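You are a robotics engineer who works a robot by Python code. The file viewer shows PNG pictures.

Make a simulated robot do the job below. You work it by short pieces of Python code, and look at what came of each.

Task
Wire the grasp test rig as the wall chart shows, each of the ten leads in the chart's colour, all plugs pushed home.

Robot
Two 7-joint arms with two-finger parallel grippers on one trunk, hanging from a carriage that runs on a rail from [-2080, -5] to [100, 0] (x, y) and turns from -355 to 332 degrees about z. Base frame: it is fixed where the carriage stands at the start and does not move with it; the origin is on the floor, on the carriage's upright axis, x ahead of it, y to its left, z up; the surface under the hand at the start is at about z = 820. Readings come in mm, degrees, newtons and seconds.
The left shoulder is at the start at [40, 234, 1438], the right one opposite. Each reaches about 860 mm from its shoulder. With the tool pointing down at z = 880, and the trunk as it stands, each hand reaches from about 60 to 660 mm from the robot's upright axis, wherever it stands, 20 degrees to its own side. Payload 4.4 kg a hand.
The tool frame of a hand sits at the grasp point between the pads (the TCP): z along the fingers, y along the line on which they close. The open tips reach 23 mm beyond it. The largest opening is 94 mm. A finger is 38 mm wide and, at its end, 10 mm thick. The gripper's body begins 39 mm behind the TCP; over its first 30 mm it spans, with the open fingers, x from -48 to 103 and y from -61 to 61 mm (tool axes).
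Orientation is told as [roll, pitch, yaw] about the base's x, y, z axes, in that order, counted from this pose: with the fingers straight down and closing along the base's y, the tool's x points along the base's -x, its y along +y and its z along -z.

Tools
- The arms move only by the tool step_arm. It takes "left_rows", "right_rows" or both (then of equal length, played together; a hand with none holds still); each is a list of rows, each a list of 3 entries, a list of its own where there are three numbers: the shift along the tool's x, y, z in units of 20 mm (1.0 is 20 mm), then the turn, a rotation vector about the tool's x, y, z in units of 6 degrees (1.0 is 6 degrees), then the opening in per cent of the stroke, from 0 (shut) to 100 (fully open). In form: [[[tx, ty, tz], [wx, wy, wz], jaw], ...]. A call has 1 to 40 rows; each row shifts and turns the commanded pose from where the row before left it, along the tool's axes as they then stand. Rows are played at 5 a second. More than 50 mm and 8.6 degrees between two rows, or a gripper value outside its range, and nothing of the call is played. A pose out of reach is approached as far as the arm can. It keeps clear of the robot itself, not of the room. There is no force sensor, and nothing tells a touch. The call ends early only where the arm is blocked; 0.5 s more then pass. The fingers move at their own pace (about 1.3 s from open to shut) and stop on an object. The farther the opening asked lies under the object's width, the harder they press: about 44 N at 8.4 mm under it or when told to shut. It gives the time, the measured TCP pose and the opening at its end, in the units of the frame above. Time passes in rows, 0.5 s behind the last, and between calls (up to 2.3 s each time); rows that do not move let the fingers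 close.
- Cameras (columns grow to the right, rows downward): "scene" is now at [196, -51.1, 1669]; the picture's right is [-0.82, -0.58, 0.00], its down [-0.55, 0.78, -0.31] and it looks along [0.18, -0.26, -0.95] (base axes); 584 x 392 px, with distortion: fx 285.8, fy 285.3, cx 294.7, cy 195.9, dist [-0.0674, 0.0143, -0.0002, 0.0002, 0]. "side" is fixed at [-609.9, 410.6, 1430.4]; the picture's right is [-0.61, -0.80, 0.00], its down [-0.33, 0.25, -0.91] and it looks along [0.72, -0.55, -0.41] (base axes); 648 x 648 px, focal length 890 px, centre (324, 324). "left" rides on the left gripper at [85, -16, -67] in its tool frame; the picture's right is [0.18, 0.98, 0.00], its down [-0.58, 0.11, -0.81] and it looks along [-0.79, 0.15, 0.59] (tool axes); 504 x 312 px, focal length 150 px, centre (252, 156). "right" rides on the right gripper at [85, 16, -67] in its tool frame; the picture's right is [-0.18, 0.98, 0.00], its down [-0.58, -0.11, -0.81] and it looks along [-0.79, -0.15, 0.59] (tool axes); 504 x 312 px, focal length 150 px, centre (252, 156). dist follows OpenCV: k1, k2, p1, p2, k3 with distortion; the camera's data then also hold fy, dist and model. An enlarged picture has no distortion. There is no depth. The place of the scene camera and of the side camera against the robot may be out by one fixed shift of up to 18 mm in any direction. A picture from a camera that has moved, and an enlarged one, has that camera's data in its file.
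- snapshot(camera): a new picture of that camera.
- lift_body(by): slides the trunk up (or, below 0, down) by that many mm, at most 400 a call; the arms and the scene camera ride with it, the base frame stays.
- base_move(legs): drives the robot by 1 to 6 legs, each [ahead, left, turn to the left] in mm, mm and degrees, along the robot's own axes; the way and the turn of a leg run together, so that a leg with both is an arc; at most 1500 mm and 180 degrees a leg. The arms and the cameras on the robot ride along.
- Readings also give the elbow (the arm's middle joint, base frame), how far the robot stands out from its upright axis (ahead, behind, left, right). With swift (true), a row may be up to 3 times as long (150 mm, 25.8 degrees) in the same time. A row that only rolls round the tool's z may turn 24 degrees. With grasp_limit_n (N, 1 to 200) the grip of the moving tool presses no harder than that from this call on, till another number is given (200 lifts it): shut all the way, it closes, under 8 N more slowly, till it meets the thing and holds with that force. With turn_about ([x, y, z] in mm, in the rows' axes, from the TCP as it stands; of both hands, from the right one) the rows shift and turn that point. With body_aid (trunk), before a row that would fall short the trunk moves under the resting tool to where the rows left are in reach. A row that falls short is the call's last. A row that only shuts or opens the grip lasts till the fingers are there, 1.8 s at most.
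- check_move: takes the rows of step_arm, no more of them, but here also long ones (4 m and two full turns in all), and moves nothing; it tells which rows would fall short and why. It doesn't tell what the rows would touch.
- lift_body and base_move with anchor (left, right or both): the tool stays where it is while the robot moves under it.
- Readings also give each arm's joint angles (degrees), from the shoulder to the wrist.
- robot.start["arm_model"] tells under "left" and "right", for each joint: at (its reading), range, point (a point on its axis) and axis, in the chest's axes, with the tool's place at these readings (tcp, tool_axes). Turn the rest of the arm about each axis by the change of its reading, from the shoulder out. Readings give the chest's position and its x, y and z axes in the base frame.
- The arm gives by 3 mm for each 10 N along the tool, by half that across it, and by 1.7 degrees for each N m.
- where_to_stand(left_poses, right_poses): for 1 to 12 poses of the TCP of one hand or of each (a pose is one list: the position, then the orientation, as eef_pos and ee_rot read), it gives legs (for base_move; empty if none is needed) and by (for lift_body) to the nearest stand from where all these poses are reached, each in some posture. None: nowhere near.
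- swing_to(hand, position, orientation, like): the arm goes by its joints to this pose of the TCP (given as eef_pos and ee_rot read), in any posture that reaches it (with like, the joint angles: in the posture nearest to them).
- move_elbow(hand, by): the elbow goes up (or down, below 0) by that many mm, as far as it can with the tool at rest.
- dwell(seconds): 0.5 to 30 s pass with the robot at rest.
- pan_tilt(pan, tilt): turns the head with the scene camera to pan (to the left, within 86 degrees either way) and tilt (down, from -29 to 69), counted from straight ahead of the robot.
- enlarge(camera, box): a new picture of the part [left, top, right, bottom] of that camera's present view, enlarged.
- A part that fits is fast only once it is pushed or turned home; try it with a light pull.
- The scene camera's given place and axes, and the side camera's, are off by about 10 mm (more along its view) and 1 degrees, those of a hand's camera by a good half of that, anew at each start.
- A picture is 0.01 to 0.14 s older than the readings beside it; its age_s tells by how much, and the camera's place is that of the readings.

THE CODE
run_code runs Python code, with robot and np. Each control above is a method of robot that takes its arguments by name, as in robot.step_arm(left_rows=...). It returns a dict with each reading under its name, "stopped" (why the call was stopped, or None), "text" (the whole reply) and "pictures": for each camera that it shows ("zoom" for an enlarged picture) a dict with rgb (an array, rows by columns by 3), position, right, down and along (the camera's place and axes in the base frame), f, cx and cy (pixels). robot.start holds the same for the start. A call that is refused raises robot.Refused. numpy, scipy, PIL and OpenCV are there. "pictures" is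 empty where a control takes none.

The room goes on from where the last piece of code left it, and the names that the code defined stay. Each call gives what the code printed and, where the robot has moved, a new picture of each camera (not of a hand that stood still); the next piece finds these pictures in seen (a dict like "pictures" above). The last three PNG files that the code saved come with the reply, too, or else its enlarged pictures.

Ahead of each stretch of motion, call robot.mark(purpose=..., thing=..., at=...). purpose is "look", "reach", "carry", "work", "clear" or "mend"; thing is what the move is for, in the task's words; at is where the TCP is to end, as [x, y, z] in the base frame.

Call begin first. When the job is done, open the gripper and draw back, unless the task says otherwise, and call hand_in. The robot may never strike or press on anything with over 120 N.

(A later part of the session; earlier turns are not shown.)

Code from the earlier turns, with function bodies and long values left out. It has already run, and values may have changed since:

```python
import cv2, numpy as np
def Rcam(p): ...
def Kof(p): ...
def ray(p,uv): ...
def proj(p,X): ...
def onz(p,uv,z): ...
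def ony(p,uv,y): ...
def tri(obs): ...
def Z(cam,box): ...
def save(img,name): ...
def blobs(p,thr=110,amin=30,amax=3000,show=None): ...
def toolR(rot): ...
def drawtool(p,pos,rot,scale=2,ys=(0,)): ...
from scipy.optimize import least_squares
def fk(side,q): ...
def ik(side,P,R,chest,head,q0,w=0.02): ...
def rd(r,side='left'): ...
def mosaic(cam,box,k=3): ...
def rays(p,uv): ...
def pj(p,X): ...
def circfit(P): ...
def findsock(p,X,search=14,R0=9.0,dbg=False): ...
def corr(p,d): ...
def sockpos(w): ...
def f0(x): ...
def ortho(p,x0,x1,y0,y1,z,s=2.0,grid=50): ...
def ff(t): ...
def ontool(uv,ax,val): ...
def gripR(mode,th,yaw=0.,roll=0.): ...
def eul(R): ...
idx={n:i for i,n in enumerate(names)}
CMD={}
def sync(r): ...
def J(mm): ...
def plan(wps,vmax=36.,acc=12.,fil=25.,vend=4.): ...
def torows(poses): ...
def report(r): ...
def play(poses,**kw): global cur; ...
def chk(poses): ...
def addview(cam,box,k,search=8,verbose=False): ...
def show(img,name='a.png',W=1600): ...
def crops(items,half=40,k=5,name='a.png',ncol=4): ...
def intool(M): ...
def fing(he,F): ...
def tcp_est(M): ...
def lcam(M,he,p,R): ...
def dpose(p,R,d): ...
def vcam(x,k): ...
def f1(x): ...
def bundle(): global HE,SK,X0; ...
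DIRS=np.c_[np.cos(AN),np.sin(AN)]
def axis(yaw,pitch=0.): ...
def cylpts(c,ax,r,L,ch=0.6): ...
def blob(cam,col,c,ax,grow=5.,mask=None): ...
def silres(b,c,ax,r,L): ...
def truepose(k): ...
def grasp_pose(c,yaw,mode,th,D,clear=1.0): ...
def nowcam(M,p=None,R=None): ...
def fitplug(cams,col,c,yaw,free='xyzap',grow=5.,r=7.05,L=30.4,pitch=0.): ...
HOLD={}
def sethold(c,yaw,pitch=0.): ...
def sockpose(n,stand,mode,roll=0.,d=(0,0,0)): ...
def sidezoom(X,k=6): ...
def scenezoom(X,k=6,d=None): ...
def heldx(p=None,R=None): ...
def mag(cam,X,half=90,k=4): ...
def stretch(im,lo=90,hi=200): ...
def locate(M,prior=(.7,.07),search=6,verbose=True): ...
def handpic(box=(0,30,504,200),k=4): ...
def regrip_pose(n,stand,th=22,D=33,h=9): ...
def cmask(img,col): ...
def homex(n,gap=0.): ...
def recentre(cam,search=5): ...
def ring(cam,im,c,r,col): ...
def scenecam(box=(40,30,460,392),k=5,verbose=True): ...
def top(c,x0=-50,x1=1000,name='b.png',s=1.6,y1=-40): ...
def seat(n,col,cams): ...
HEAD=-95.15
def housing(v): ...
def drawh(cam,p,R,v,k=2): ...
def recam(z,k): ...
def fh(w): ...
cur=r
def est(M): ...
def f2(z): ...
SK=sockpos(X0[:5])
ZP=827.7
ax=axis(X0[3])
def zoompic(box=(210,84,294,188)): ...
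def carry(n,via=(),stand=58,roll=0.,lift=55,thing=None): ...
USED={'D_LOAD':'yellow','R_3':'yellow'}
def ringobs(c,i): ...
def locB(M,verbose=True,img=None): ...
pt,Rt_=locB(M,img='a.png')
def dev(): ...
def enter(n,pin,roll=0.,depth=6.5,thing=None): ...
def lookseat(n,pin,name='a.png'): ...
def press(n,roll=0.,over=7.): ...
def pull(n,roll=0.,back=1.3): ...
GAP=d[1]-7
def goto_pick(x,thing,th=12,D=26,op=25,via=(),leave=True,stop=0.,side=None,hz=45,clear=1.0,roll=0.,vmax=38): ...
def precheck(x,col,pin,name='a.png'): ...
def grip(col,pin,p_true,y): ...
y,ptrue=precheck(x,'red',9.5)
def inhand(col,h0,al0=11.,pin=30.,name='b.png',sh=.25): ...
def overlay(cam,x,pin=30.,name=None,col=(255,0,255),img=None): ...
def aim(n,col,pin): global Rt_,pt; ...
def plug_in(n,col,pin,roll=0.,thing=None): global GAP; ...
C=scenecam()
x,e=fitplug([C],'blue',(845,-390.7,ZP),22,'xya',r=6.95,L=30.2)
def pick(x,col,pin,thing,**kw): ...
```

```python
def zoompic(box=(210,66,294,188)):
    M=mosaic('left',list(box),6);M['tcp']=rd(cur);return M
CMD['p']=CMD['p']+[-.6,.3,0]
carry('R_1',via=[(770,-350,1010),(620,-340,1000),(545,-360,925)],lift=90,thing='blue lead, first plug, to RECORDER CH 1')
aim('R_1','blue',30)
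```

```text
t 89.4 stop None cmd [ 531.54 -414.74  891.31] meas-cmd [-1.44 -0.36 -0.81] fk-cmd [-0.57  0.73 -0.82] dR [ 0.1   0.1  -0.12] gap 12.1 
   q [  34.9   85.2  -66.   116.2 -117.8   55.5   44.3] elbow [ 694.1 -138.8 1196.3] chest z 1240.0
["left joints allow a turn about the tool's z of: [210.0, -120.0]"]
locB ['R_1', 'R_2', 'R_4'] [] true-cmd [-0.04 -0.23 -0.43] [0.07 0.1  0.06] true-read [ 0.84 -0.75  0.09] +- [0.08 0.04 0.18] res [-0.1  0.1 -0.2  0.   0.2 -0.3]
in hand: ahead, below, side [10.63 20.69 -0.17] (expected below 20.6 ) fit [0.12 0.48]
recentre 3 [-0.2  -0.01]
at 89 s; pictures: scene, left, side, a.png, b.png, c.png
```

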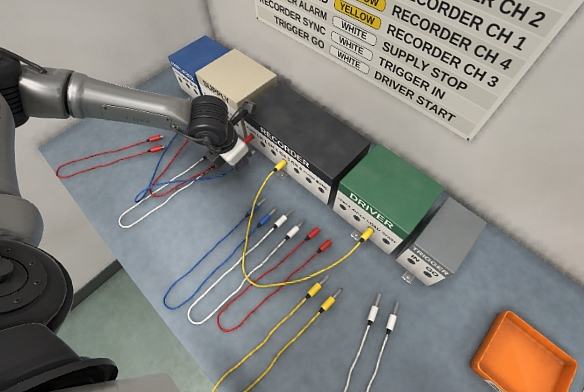

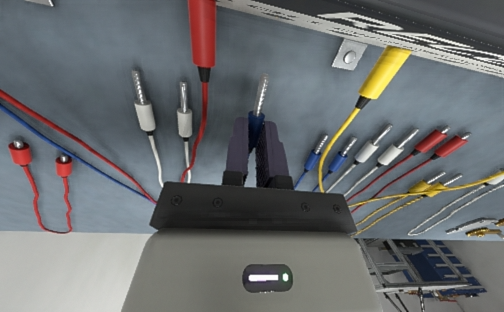

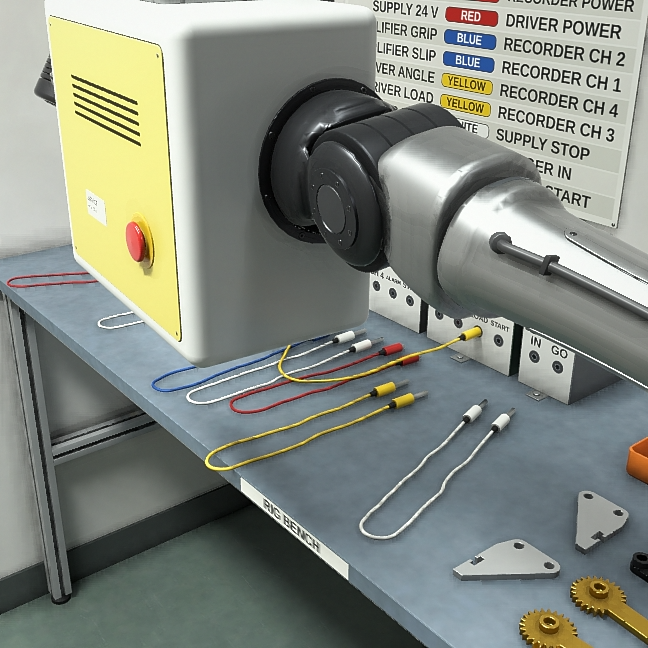

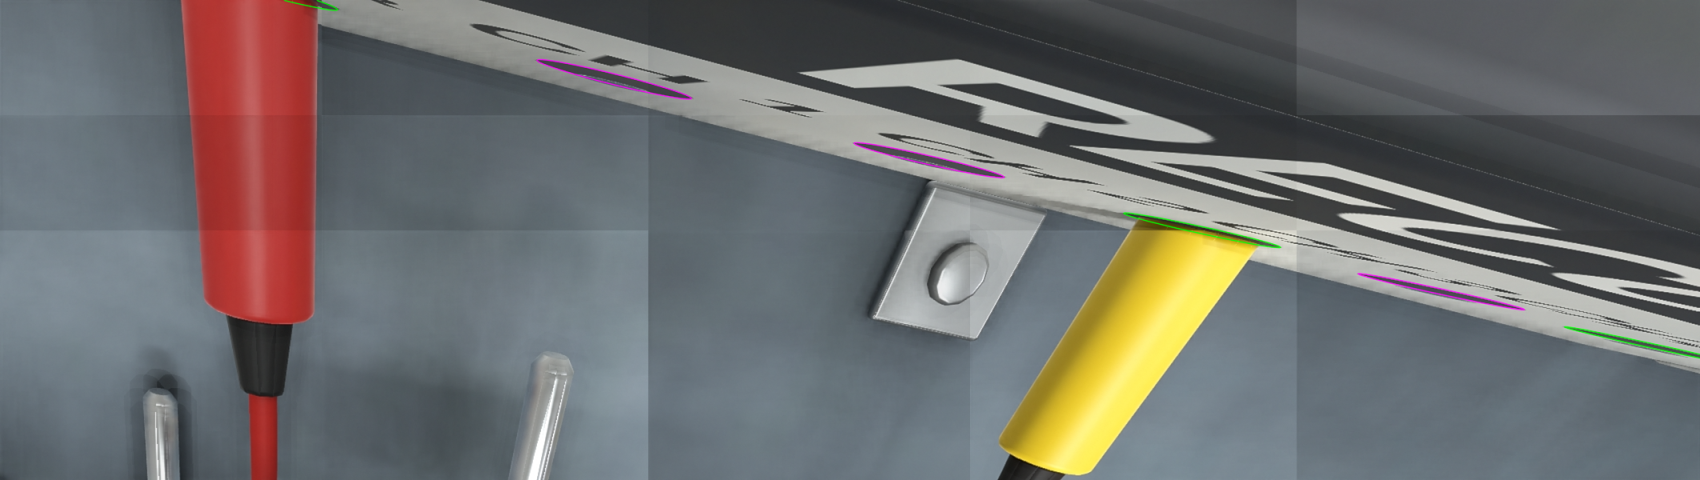

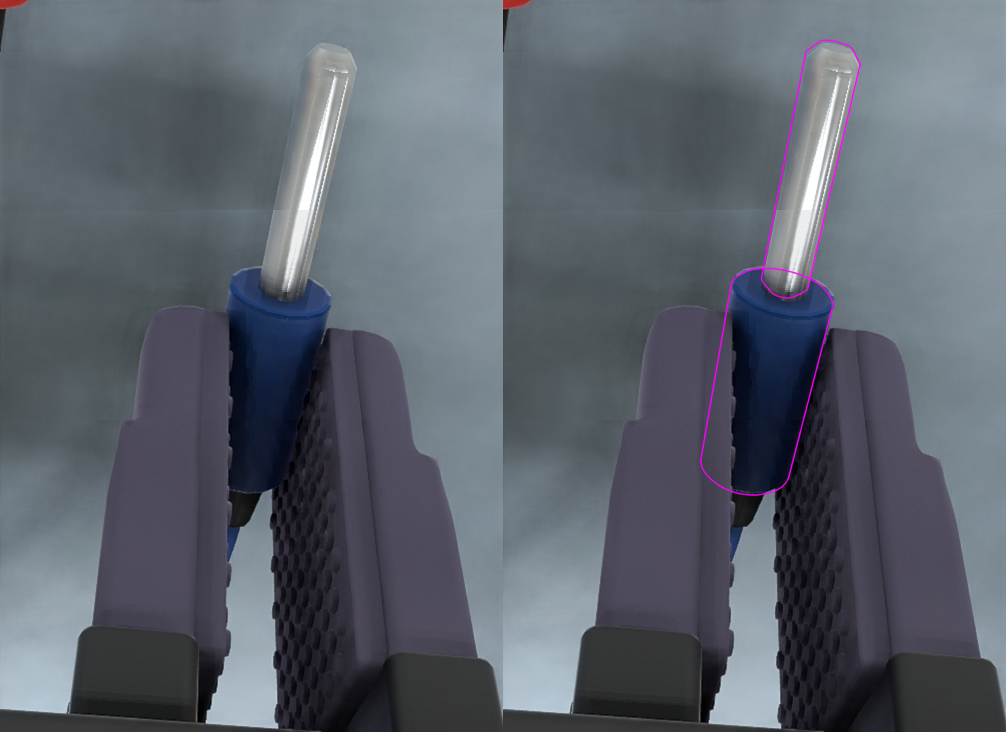

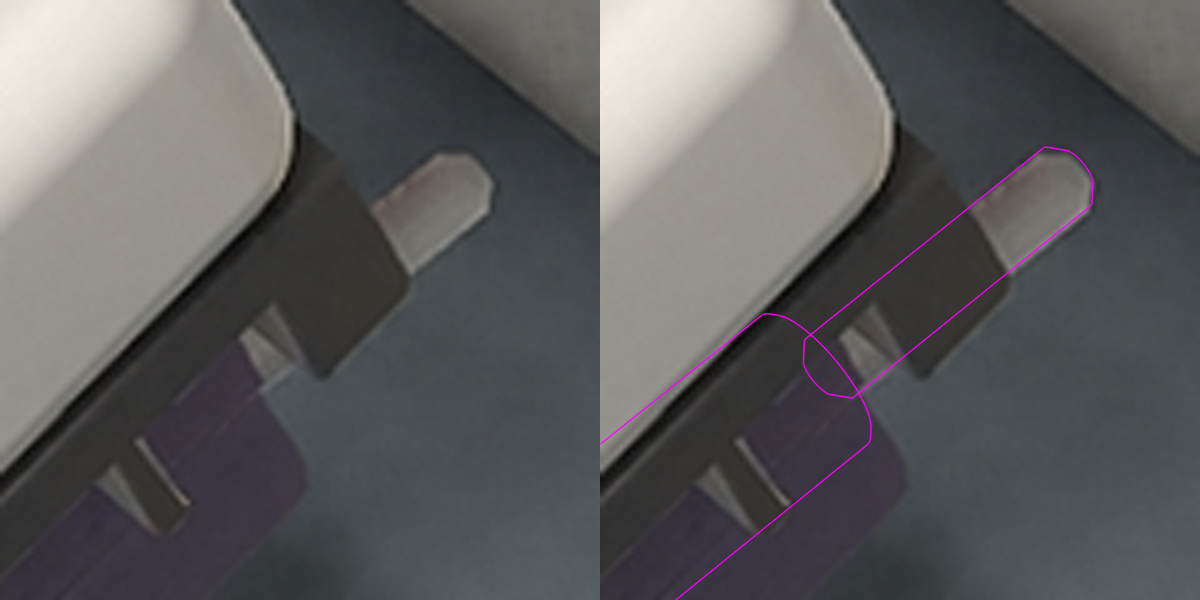

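```python
HOLD['c']=HOLD['c']+CMD['R'].T@np.array([0,0,-0.5])
plug_in('R_1','blue',30,thing='blue plug into RECORDER CH 1')
C=scenecam();top(C)
```

```text
t 91.2 stop None cmd [ 531.62 -449.76  891.89] meas-cmd [ 0.68 -0.54 -1.09] fk-cmd [-0.48  0.21 -1.08] dR [-0.    0.1  -0.02] gap 12.1 
   q [  37.2   80.7  -64.   110.4 -115.3   58.8   40. ] elbow [ 685.6 -160.2 1177.6] chest z 1240.1
["left joints allow a turn about the tool's z of: [210.0, -130.0]"]
give [ 0.31 -0.04 -0.86]
t 92.9 stop None cmd [ 531.68 -480.26  891.89] meas-cmd [ 0.12  6.36 -0.09] fk-cmd [-1.19  7.56 -0.36] dR [ 0.7  -0.2  -0.16] gap 12.1 
   q [  39.3   77.1  -62.8  105.9 -114.1   62.1   37. ] elbow [ 677.9 -174.1 1164.1] chest z 1240.3
["left joints allow a turn about the tool's z of: [210.0, -130.0]"]
give [-0.26  7.19  0.14] => gap 0.19
recentre 2 [-0.01 -0.36]
t 93.6 stop None cmd [ 531.66 -471.77  891.89] meas-cmd [ 0.04 -1.93 -0.49] fk-cmd [ 0.29 -1.64 -0.15] dR [ 0.1  -0.29 -0.04] gap 12.1 
   q [  38.7   77.7  -62.9  106.6 -114.7   61.2   37.7] elbow [ 680.9 -167.7 1164.6] chest z 1240.7
["left joints allow a turn about the tool's z of: [210.0, -130.0]"]
moved on pull [ 0.62 -0.27 -0.12]
scene 10 [-0.51 -0.09  0.76 -0.01 -0.04  0.01]
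at 94 s; pictures: scene, left, side, a.png, b.png
```

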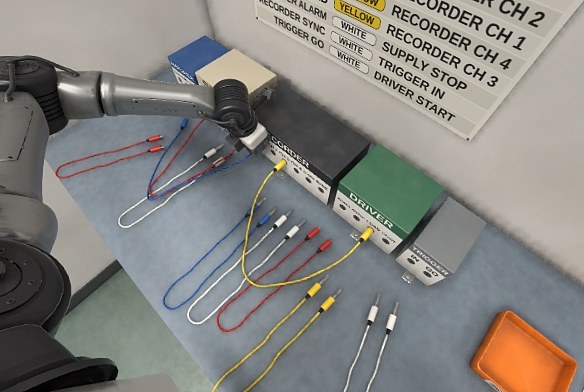

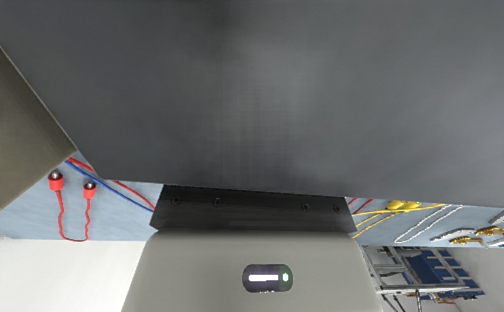

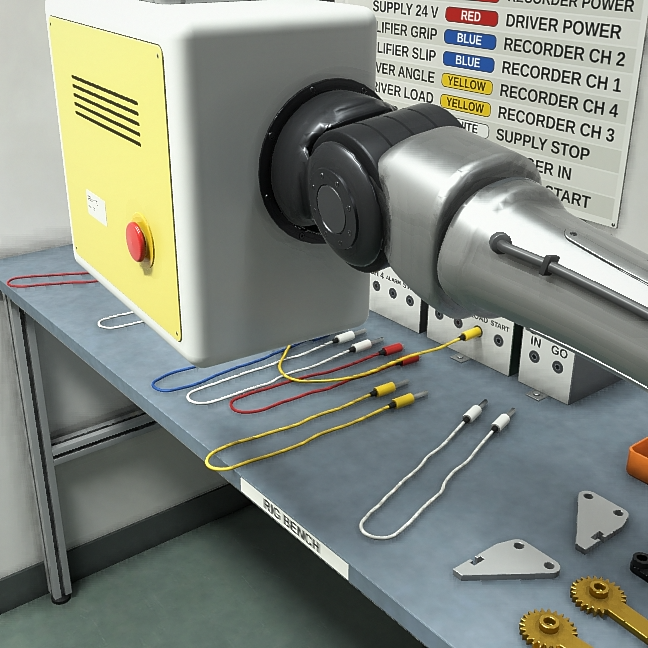

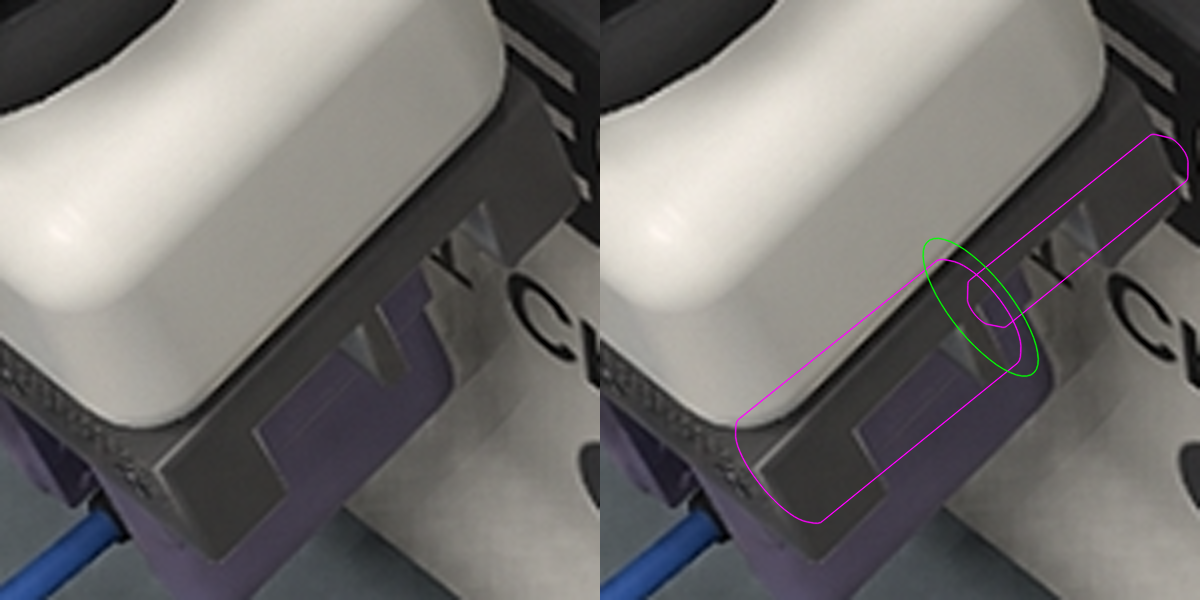

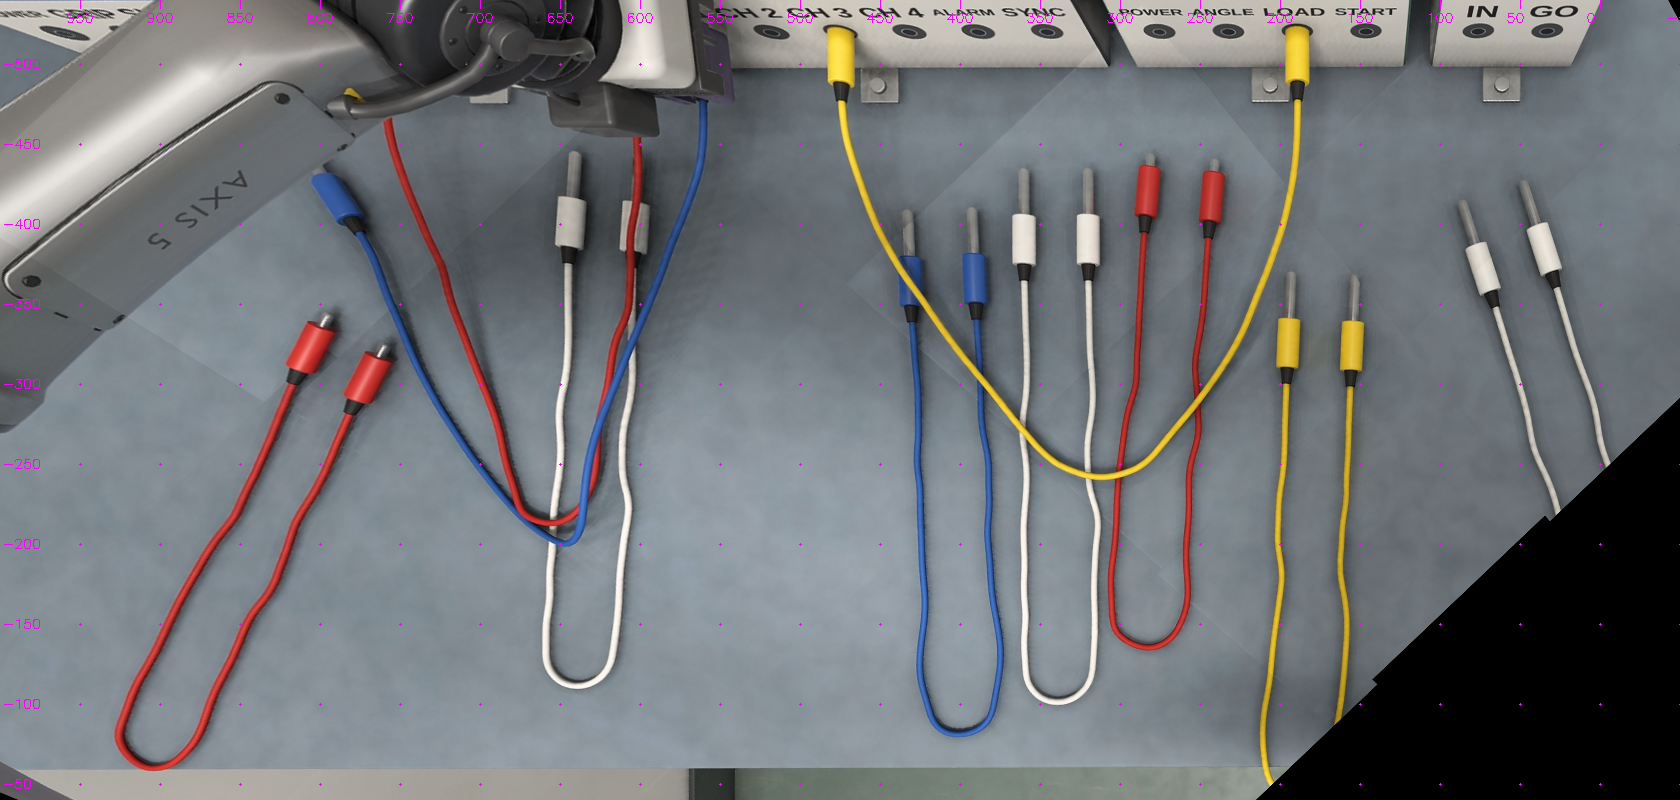

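```python
x,e=fitplug([C],'red',(803.4,-322.5,ZP),-28,'xya',r=6.95,L=30.2);print(x,e)
pick(x,'red',9.5,'red lead, first plug',via=[(700,-350,930)],clear=1.0)
```

```text
[ 804.02 -322.72  827.7   -27.71    0.  ] [0.27]
t 98.6 stop None cmd [ 809.13 -312.98  848.15] meas-cmd [0.77 1.18 0.05] fk-cmd [ 0.34 -0.43  1.  ] dR [-0.18  0.09  0.01] gap 24.9 
   q [ 37.9  95.5 -90.5  75.6 -48.9  35.6 -66.9] elbow [ 700.4  -89.4 1239.8] chest z 1238.7
["left joints allow a turn about the tool's z of: [100.0, -240.0]"]
plug seen at [ 803.5  -322.45  827.7   -27.06    0.  ] [0.23] tool frame [ 7.27  0.93 23.1 ] TCP z over plug 21.09
NOT CLOSING [ 7.27  0.93 23.1 ] 11.901284687066932
at 99 s; pictures: scene, left, side, a.png
```

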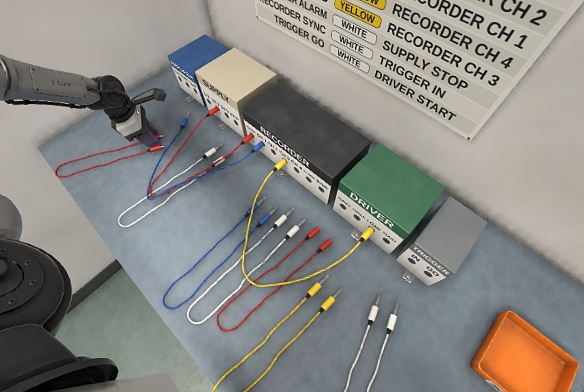

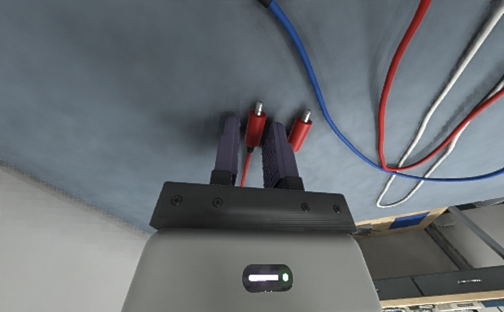

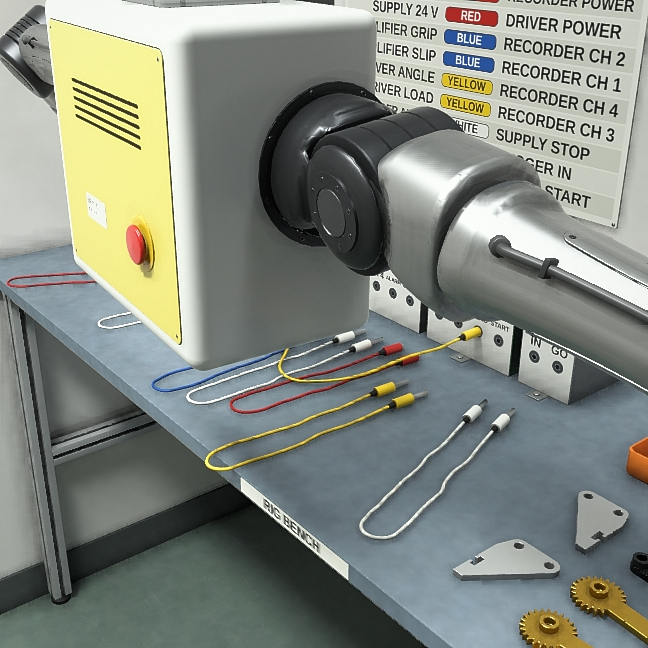

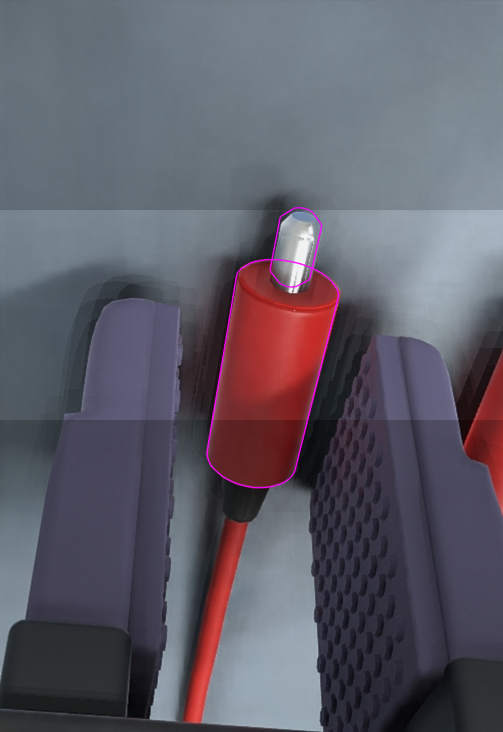

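```python
def close_on(y,ptrue,col,pin,D=26):
    al=(y[:3]-ptrue)@axis(y[3]);h=ptrue[2]-ZP;ps=[];p=CMD['p'].copy();sh=np.zeros(3)
    if h>20.5: sh[2]=19.5-h
    if al<D-15.7 or al>D-12.5: sh+=axis(y[3])*(al-(D-14.5))
    if np.any(sh): ps=[(p+sh,CMD['R'],CMD['jaw'])]
    a=CMD['R'].T@axis(y[3]);a[1]=0;HOLD['a']=a/np.linalg.norm(a)
    play(ps+[(p+sh,CMD['R'],0.)]);p2=CMD['p']+dev()
    h=max(18.7,(p2[2] if np.any(sh) else (ptrue[2]+p2[2])/2)-ZP);inhand(col,h,(y[:3]-p2)@axis(y[3]),pin,sh=.35 if np.any(sh) else .25)
def pick(x,col,pin,thing,**kw):
    global y,ptrue
    goto_pick(x,thing,**kw);y,ptrue=precheck(x,col,pin)
    t=CMD['R'].T@(y[:3]-ptrue);al=(y[:3]-ptrue)@axis(y[3])
    if abs(t[1])>3 or not(8<al<17) or ptrue[2]-ZP>22 or abs(y[3]-x[3])>5: print('NOT CLOSING',t,al);return False
    close_on(y,ptrue,col,pin,kw.get('D',26));return True
y,ptrue=precheck(x,'red',9.5);close_on(y,ptrue,'red',9.5)
for ro in (18,24):
    p1,R1=sockpose('A_PWR',-8,'B',ro);print(ro,p1,ik('left',p1,R1,np.array(cur['chest position']),HEAD,rd(cur)['q']));chk(plan([(CMD['p']+[0,0,55],CMD['R'],0),(p1+[0,90,0],R1,0),(p1,R1,0,14)]))
```

```text
plug seen at [ 803.5  -322.47  827.7   -27.12    0.  ] [0.22] tool frame [ 7.28  0.92 23.11] TCP z over plug 21.09
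t 99.7 stop None cmd [ 809.13 -312.98  846.56] meas-cmd [-0.03  0.38 -0.56] fk-cmd [1.44 0.46 0.66] dR [-0.18  0.09  0.01] gap 12.1 
   q [ 37.8  95.3 -90.7  75.3 -48.7  35.4 -67.1] elbow [ 703.7  -93.  1239.6] chest z 1238.7
["left joints allow a turn about the tool's z of: [100.0, -240.0]"]
in hand: ahead, below, side [12.35 19.06 -0.04] (expected below 19.24 ) fit [0.19 0.38]
18 [ 896.28 -478.89  888.82] (array([ 62.16,  74.25, -94.87,  42.09, -82.61,  44.49, -25.78]), np.float64(0.01605015201220339), array([ 667.97, -207.62, 1174.78]))
15 rows: every row is in reach
24 [ 894.42 -478.89  888.1 ] (array([ 60.21,  75.9 , -92.48,  48.2 , -96.2 ,  42.34, -14.63]), np.float64(0.023361860145999638), array([ 672.51, -197.62, 1177.06]))
16 rows: every row is in reach
at 100 s; pictures: scene, left, side, a.png, b.png
```

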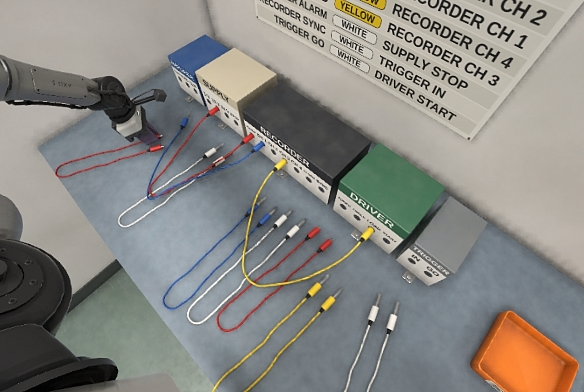

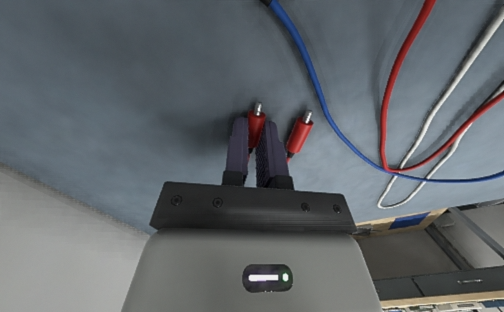

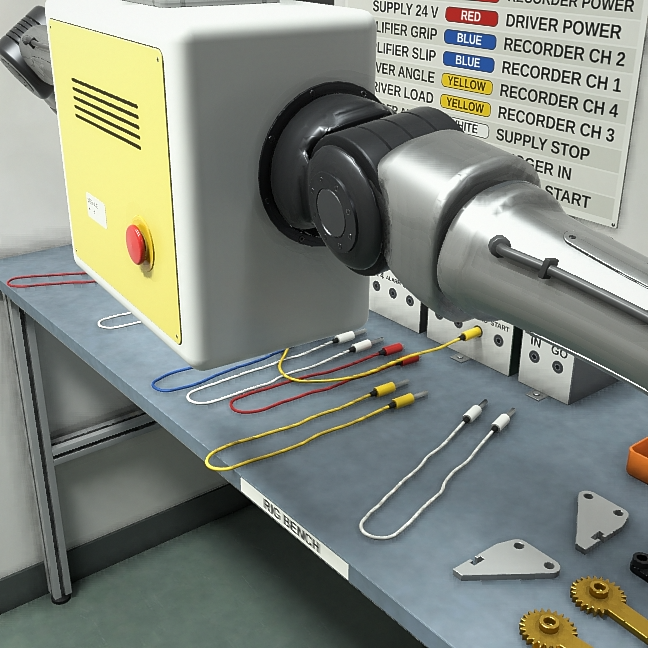

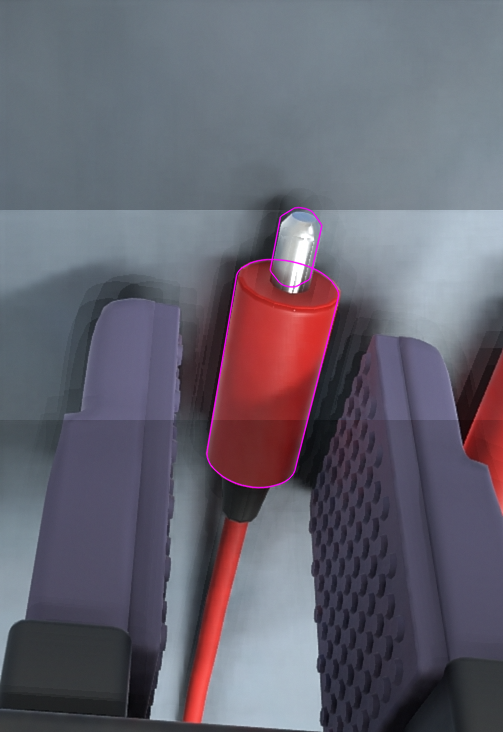

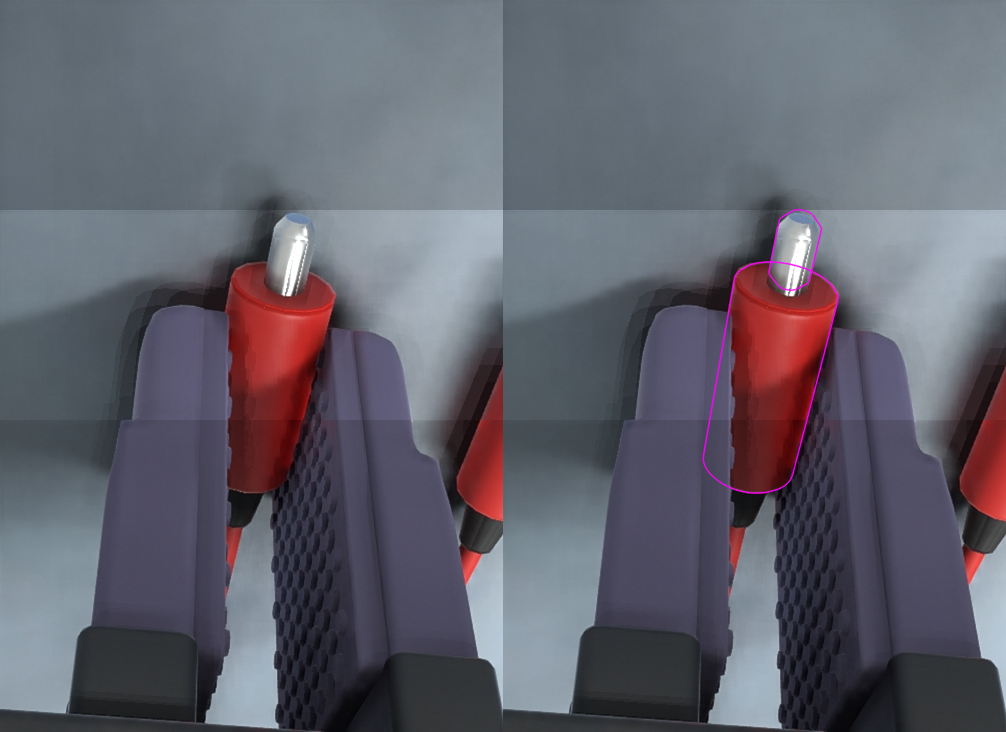

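```python
CMD['p']=CMD['p']+[.5,.3,.2]
carry('A_PWR',roll=20,lift=50,thing='red lead, first plug, to AMPLIFIER POWER')
aim('A_PWR','red',9.5)
```

```text
t 102.9 stop None cmd [ 895.53 -412.89  888.6 ] meas-cmd [-0.93  0.09 -1.2 ] fk-cmd [ 0.5  -0.25  0.57] dR [ 0.05 -0.19 -0.01] gap 12.1 
   q [ 36.5  85.9 -70.9  60.6 -94.3  40.5 -14.2] elbow [ 694.2 -132.4 1201.4] chest z 1238.7
["left joints allow a turn about the tool's z of: [150.0, -180.0]"]
locB ['A_PWR', 'A_GRIP', 'A_SLIP'] [] true-cmd [ 0.28 -0.32  0.11] [ 0.04 -0.22 -0.08] true-read [ 0.53 -0.67  0.22] +- [0.07 0.04 0.14] res [-0.6 -0.4  1.1  0.2 -0.4  0.1]
in hand: ahead, below, side [12.21 19.08 -0.14] (expected below 19.06 ) fit [0.1  0.26]
recentre 4 [-0.1   0.17]
at 103 s; pictures: scene, left, side, a.png, b.png, c.png
```

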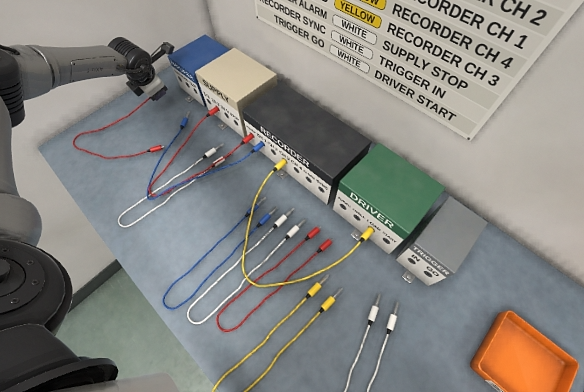

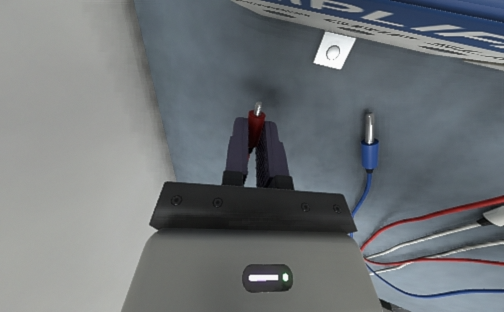

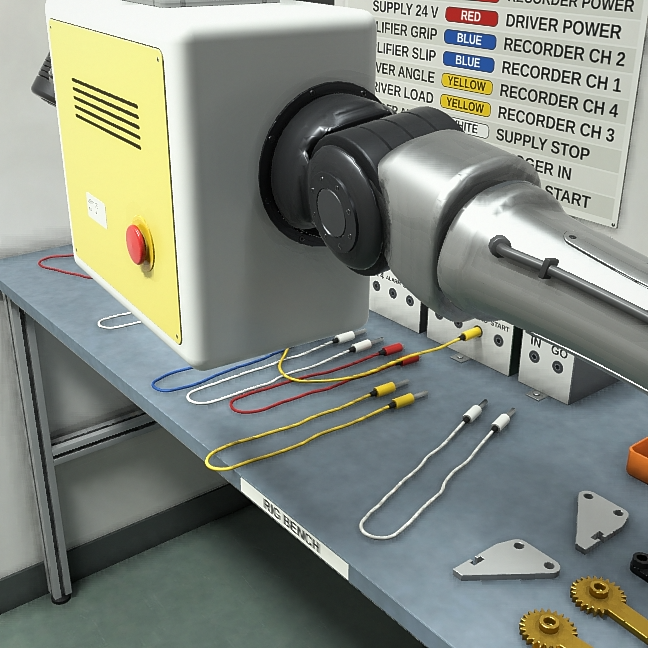

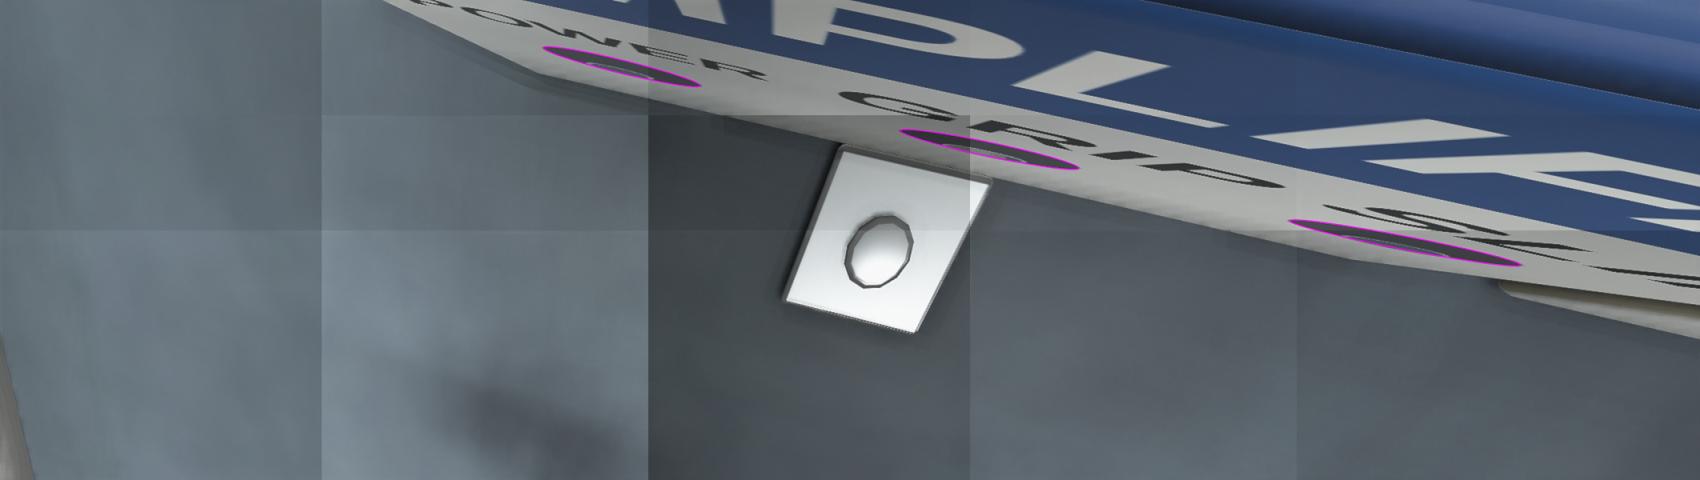

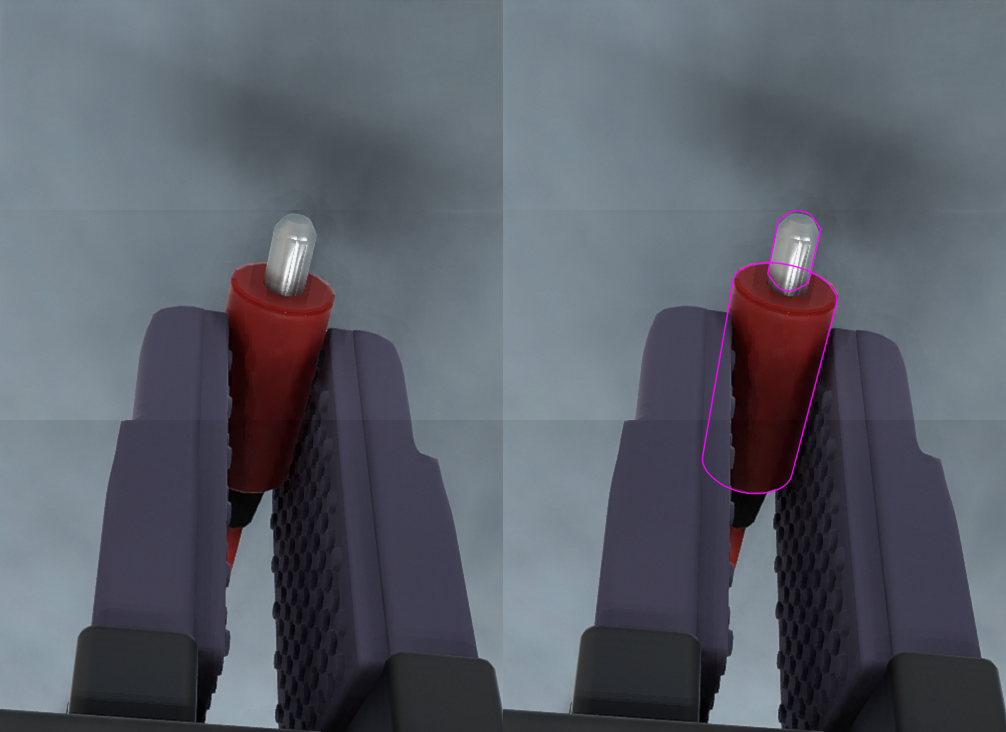

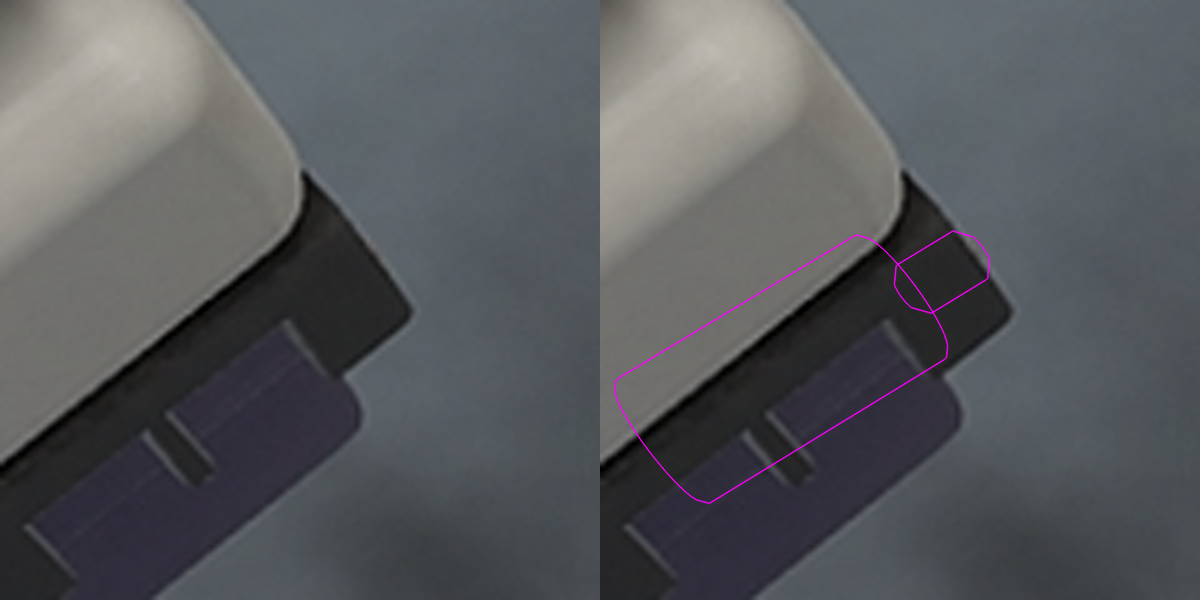

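```python
plug_in('A_PWR','red',9.5,roll=20,thing='red plug into AMPLIFIER POWER')
C=scenecam();top(C,450,1050,s=2)
```

```text
t 105.3 stop None cmd [ 895.53 -468.02  888.59] meas-cmd [-0.23  2.22  0.41] fk-cmd [-0.93  2.54  1.43] dR [ 0.08  0.2  -0.39] gap 12.0 
   q [ 46.5  77.  -71.8  48.1 -95.7  46.8 -20.9] elbow [ 677.2 -184.6 1168.1] chest z 1238.8
["left joints allow a turn about the tool's z of: [150.0, -190.0]"]
give [-0.21  2.77  1.  ]
t 106.0 stop None cmd [ 895.55 -478.02  888.59] meas-cmd [-0.35  6.92  1.01] fk-cmd [-1.54  4.73  0.58] dR [ 0.49  0.27 -0.3 ] gap 12.1 
   q [ 47.6  75.5 -71.4  45.8 -96.1  47.9 -22.1] elbow [ 669.8 -190.8 1163.1] chest z 1237.9
["left joints allow a turn about the tool's z of: [150.0, -190.0]"]
give [-0.4   6.67  0.47] => gap -0.33
recentre 3 [-0.27  0.5 ]
t 106.8 stop None cmd [ 895.53 -470.05  888.59] meas-cmd [-0.43 -0.95  0.71] fk-cmd [-0.67  0.57  0.21] dR [ 0.08  0.2  -0.19] gap 12.0 
   q [ 46.8  76.2 -71.5  46.9 -96.   47.1 -21.3] elbow [ 675.2 -186.8 1165.9] chest z 1238.0
["left joints allow a turn about the tool's z of: [150.0, -190.0]"]
moved on pull [0.04 1.11 0.45]
scene 17 [-0.31 -0.04  0.88  0.   -0.04  0.02]
at 107 s; pictures: scene, left, side, a.png, b.png
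```

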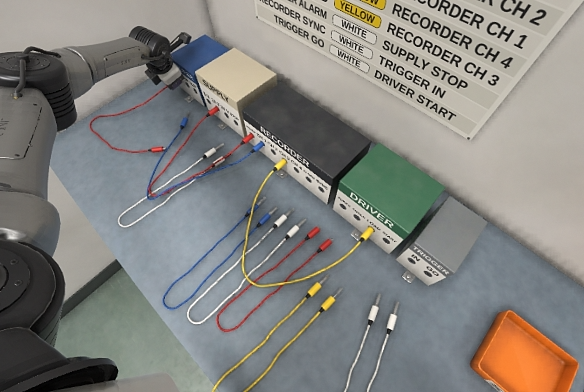

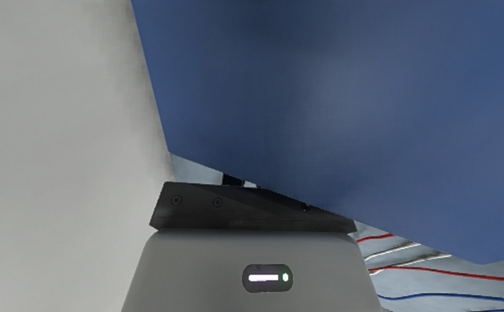

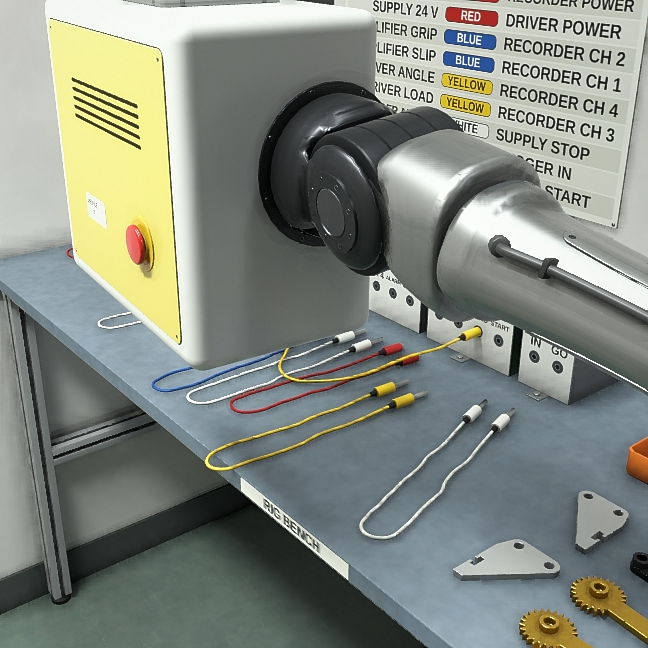

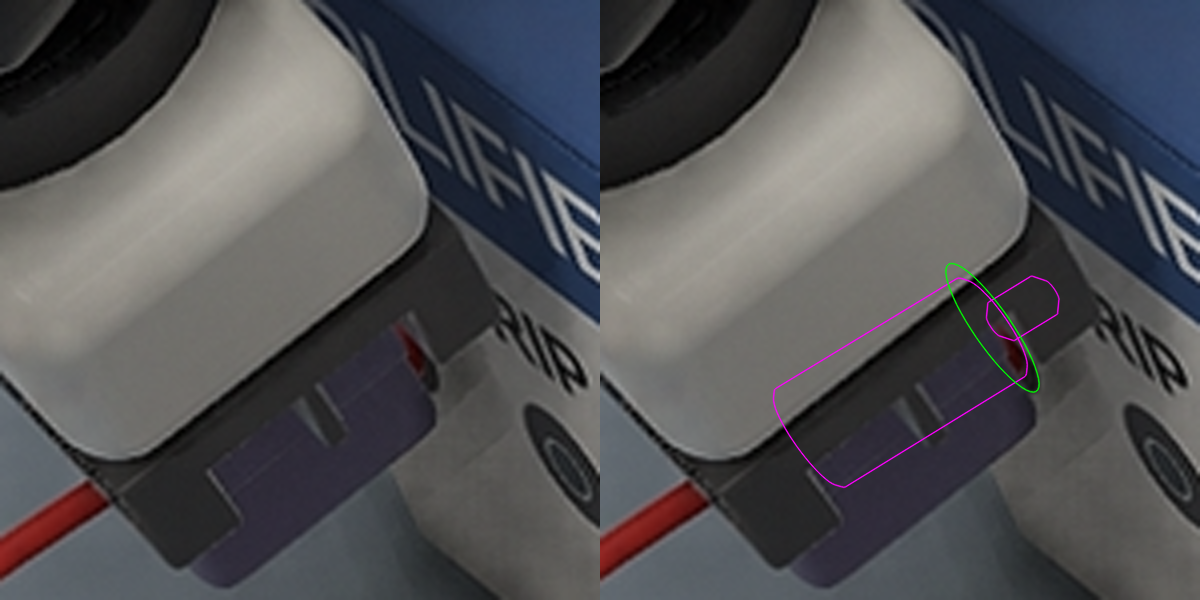

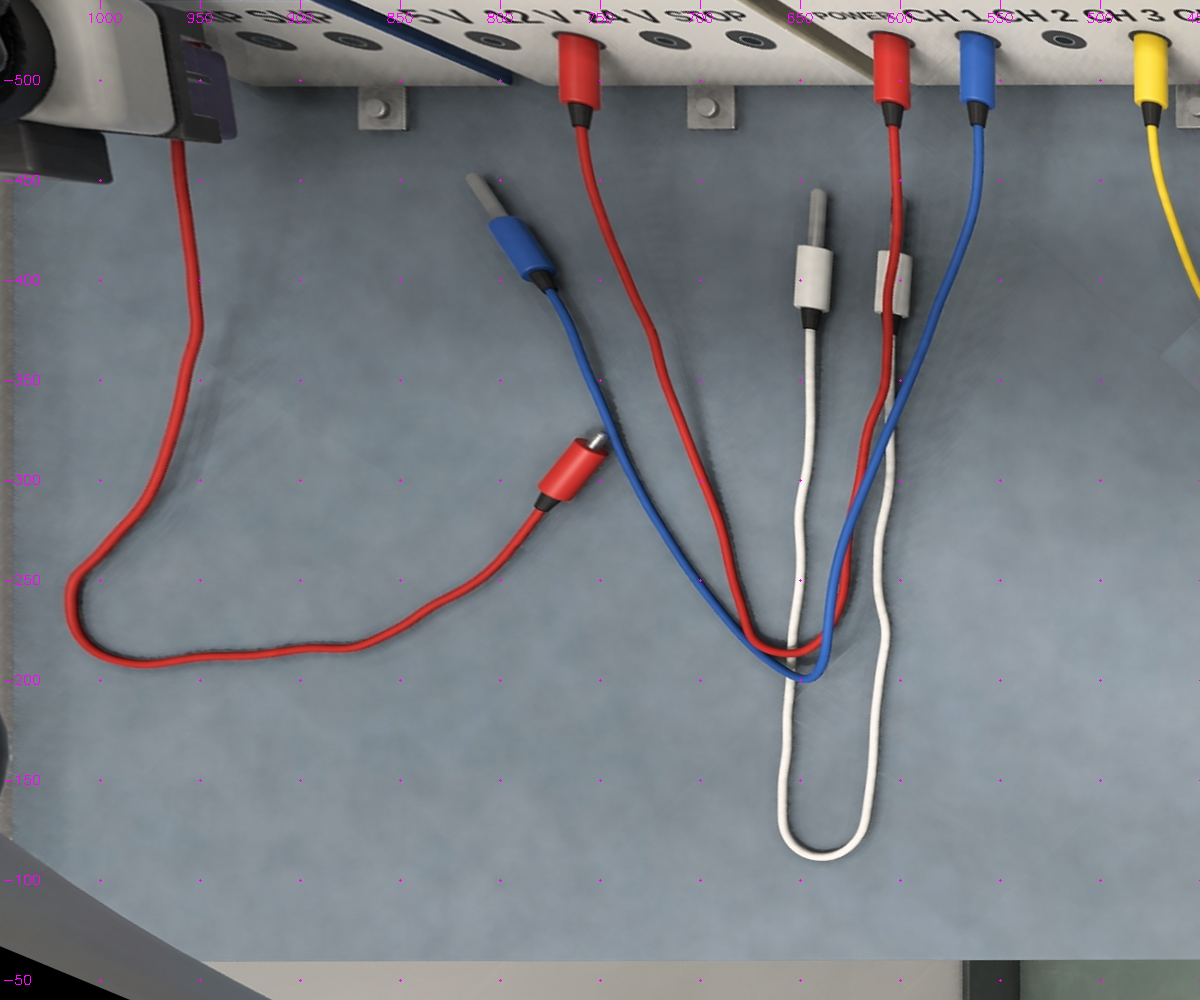

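```python
x,e=fitplug([C],'red',(763,-306,ZP),-38,'xya',r=6.95,L=30.2,grow=8);print(x,e)
ok=pick(x,'red',9.5,'red lead, second plug',clear=0.6,op=24)
def seat(n,col,cams):
    x=homex(n);out=[]
    for cm in cams:
        b=blob(cm,col,x[:3],axis(x[3]),4)
        if b is None: continue
        s=least_squares(lambda g:silres(b,x[:3]+[g[1],g[0],g[2]],axis(x[3]),6.95,30.2).tolist()+[g[1]*4,g[2]*4],[0,0,0.],loss='cauchy',f_scale=.2);out.append((round(float(s.x[0]),2),round(float(np.median(np.abs(s.fun))),2)))
    return out
C=scenecam();print({n:seat(n,c,[C]) for n,c in USED.items()})
```

```text
[ 761.85 -304.96  827.7   -39.91    0.  ] [0.24]
t 111.5 stop None cmd [ 768.9  -296.53  847.75] meas-cmd [-0.1  -0.07 -0.55] fk-cmd [-0.35 -0.05 -0.38] dR [-0.28 -0.02  0.15] gap 24.1 
   q [ 40.3  98.4 -93.7  85.2 -54.9  32.8 -71.2] elbow [ 703.7  -75.9 1253.8] chest z 1238.1
["left joints allow a turn about the tool's z of: [100.0, -250.0]"]
plug seen at [ 761.69 -304.32  827.7   -39.8     0.  ] [0.22] tool frame [ 6.    0.14 21.29] TCP z over plug 19.57
t 112.3 stop None cmd [ 769.68 -295.6   847.75] meas-cmd [-0.18  0.5   0.25] fk-cmd [-0.18  0.72  0.53] dR [-0.28 -0.02  0.15] gap 12.2 
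   q [ 40.3  98.6 -93.8  85.2 -54.5  32.9 -71.6] elbow [ 700.9  -76.3 1255.3] chest z 1238.1
["left joints allow a turn about the tool's z of: [100.0, -250.0]"]
in hand: ahead, below, side [12.92 20.4  -0.07] (expected below 20.61 ) fit [0.16 0.33]
scene 18 [-0.44 -0.12  0.83 -0.   -0.03  0.01]
{'D_LOAD': [(0.19, 0.58)], 'R_3': [(-0.14, 0.73)], 'S_12': [(-0.7, 0.26)], 'R_PWR': [(-0.99, 0.29)], 'R_1': [(-0.77, 0.14)], 'A_PWR': [(3.9, 0.11)]}
at 112 s; pictures: scene, left, side, a.png, b.png
```

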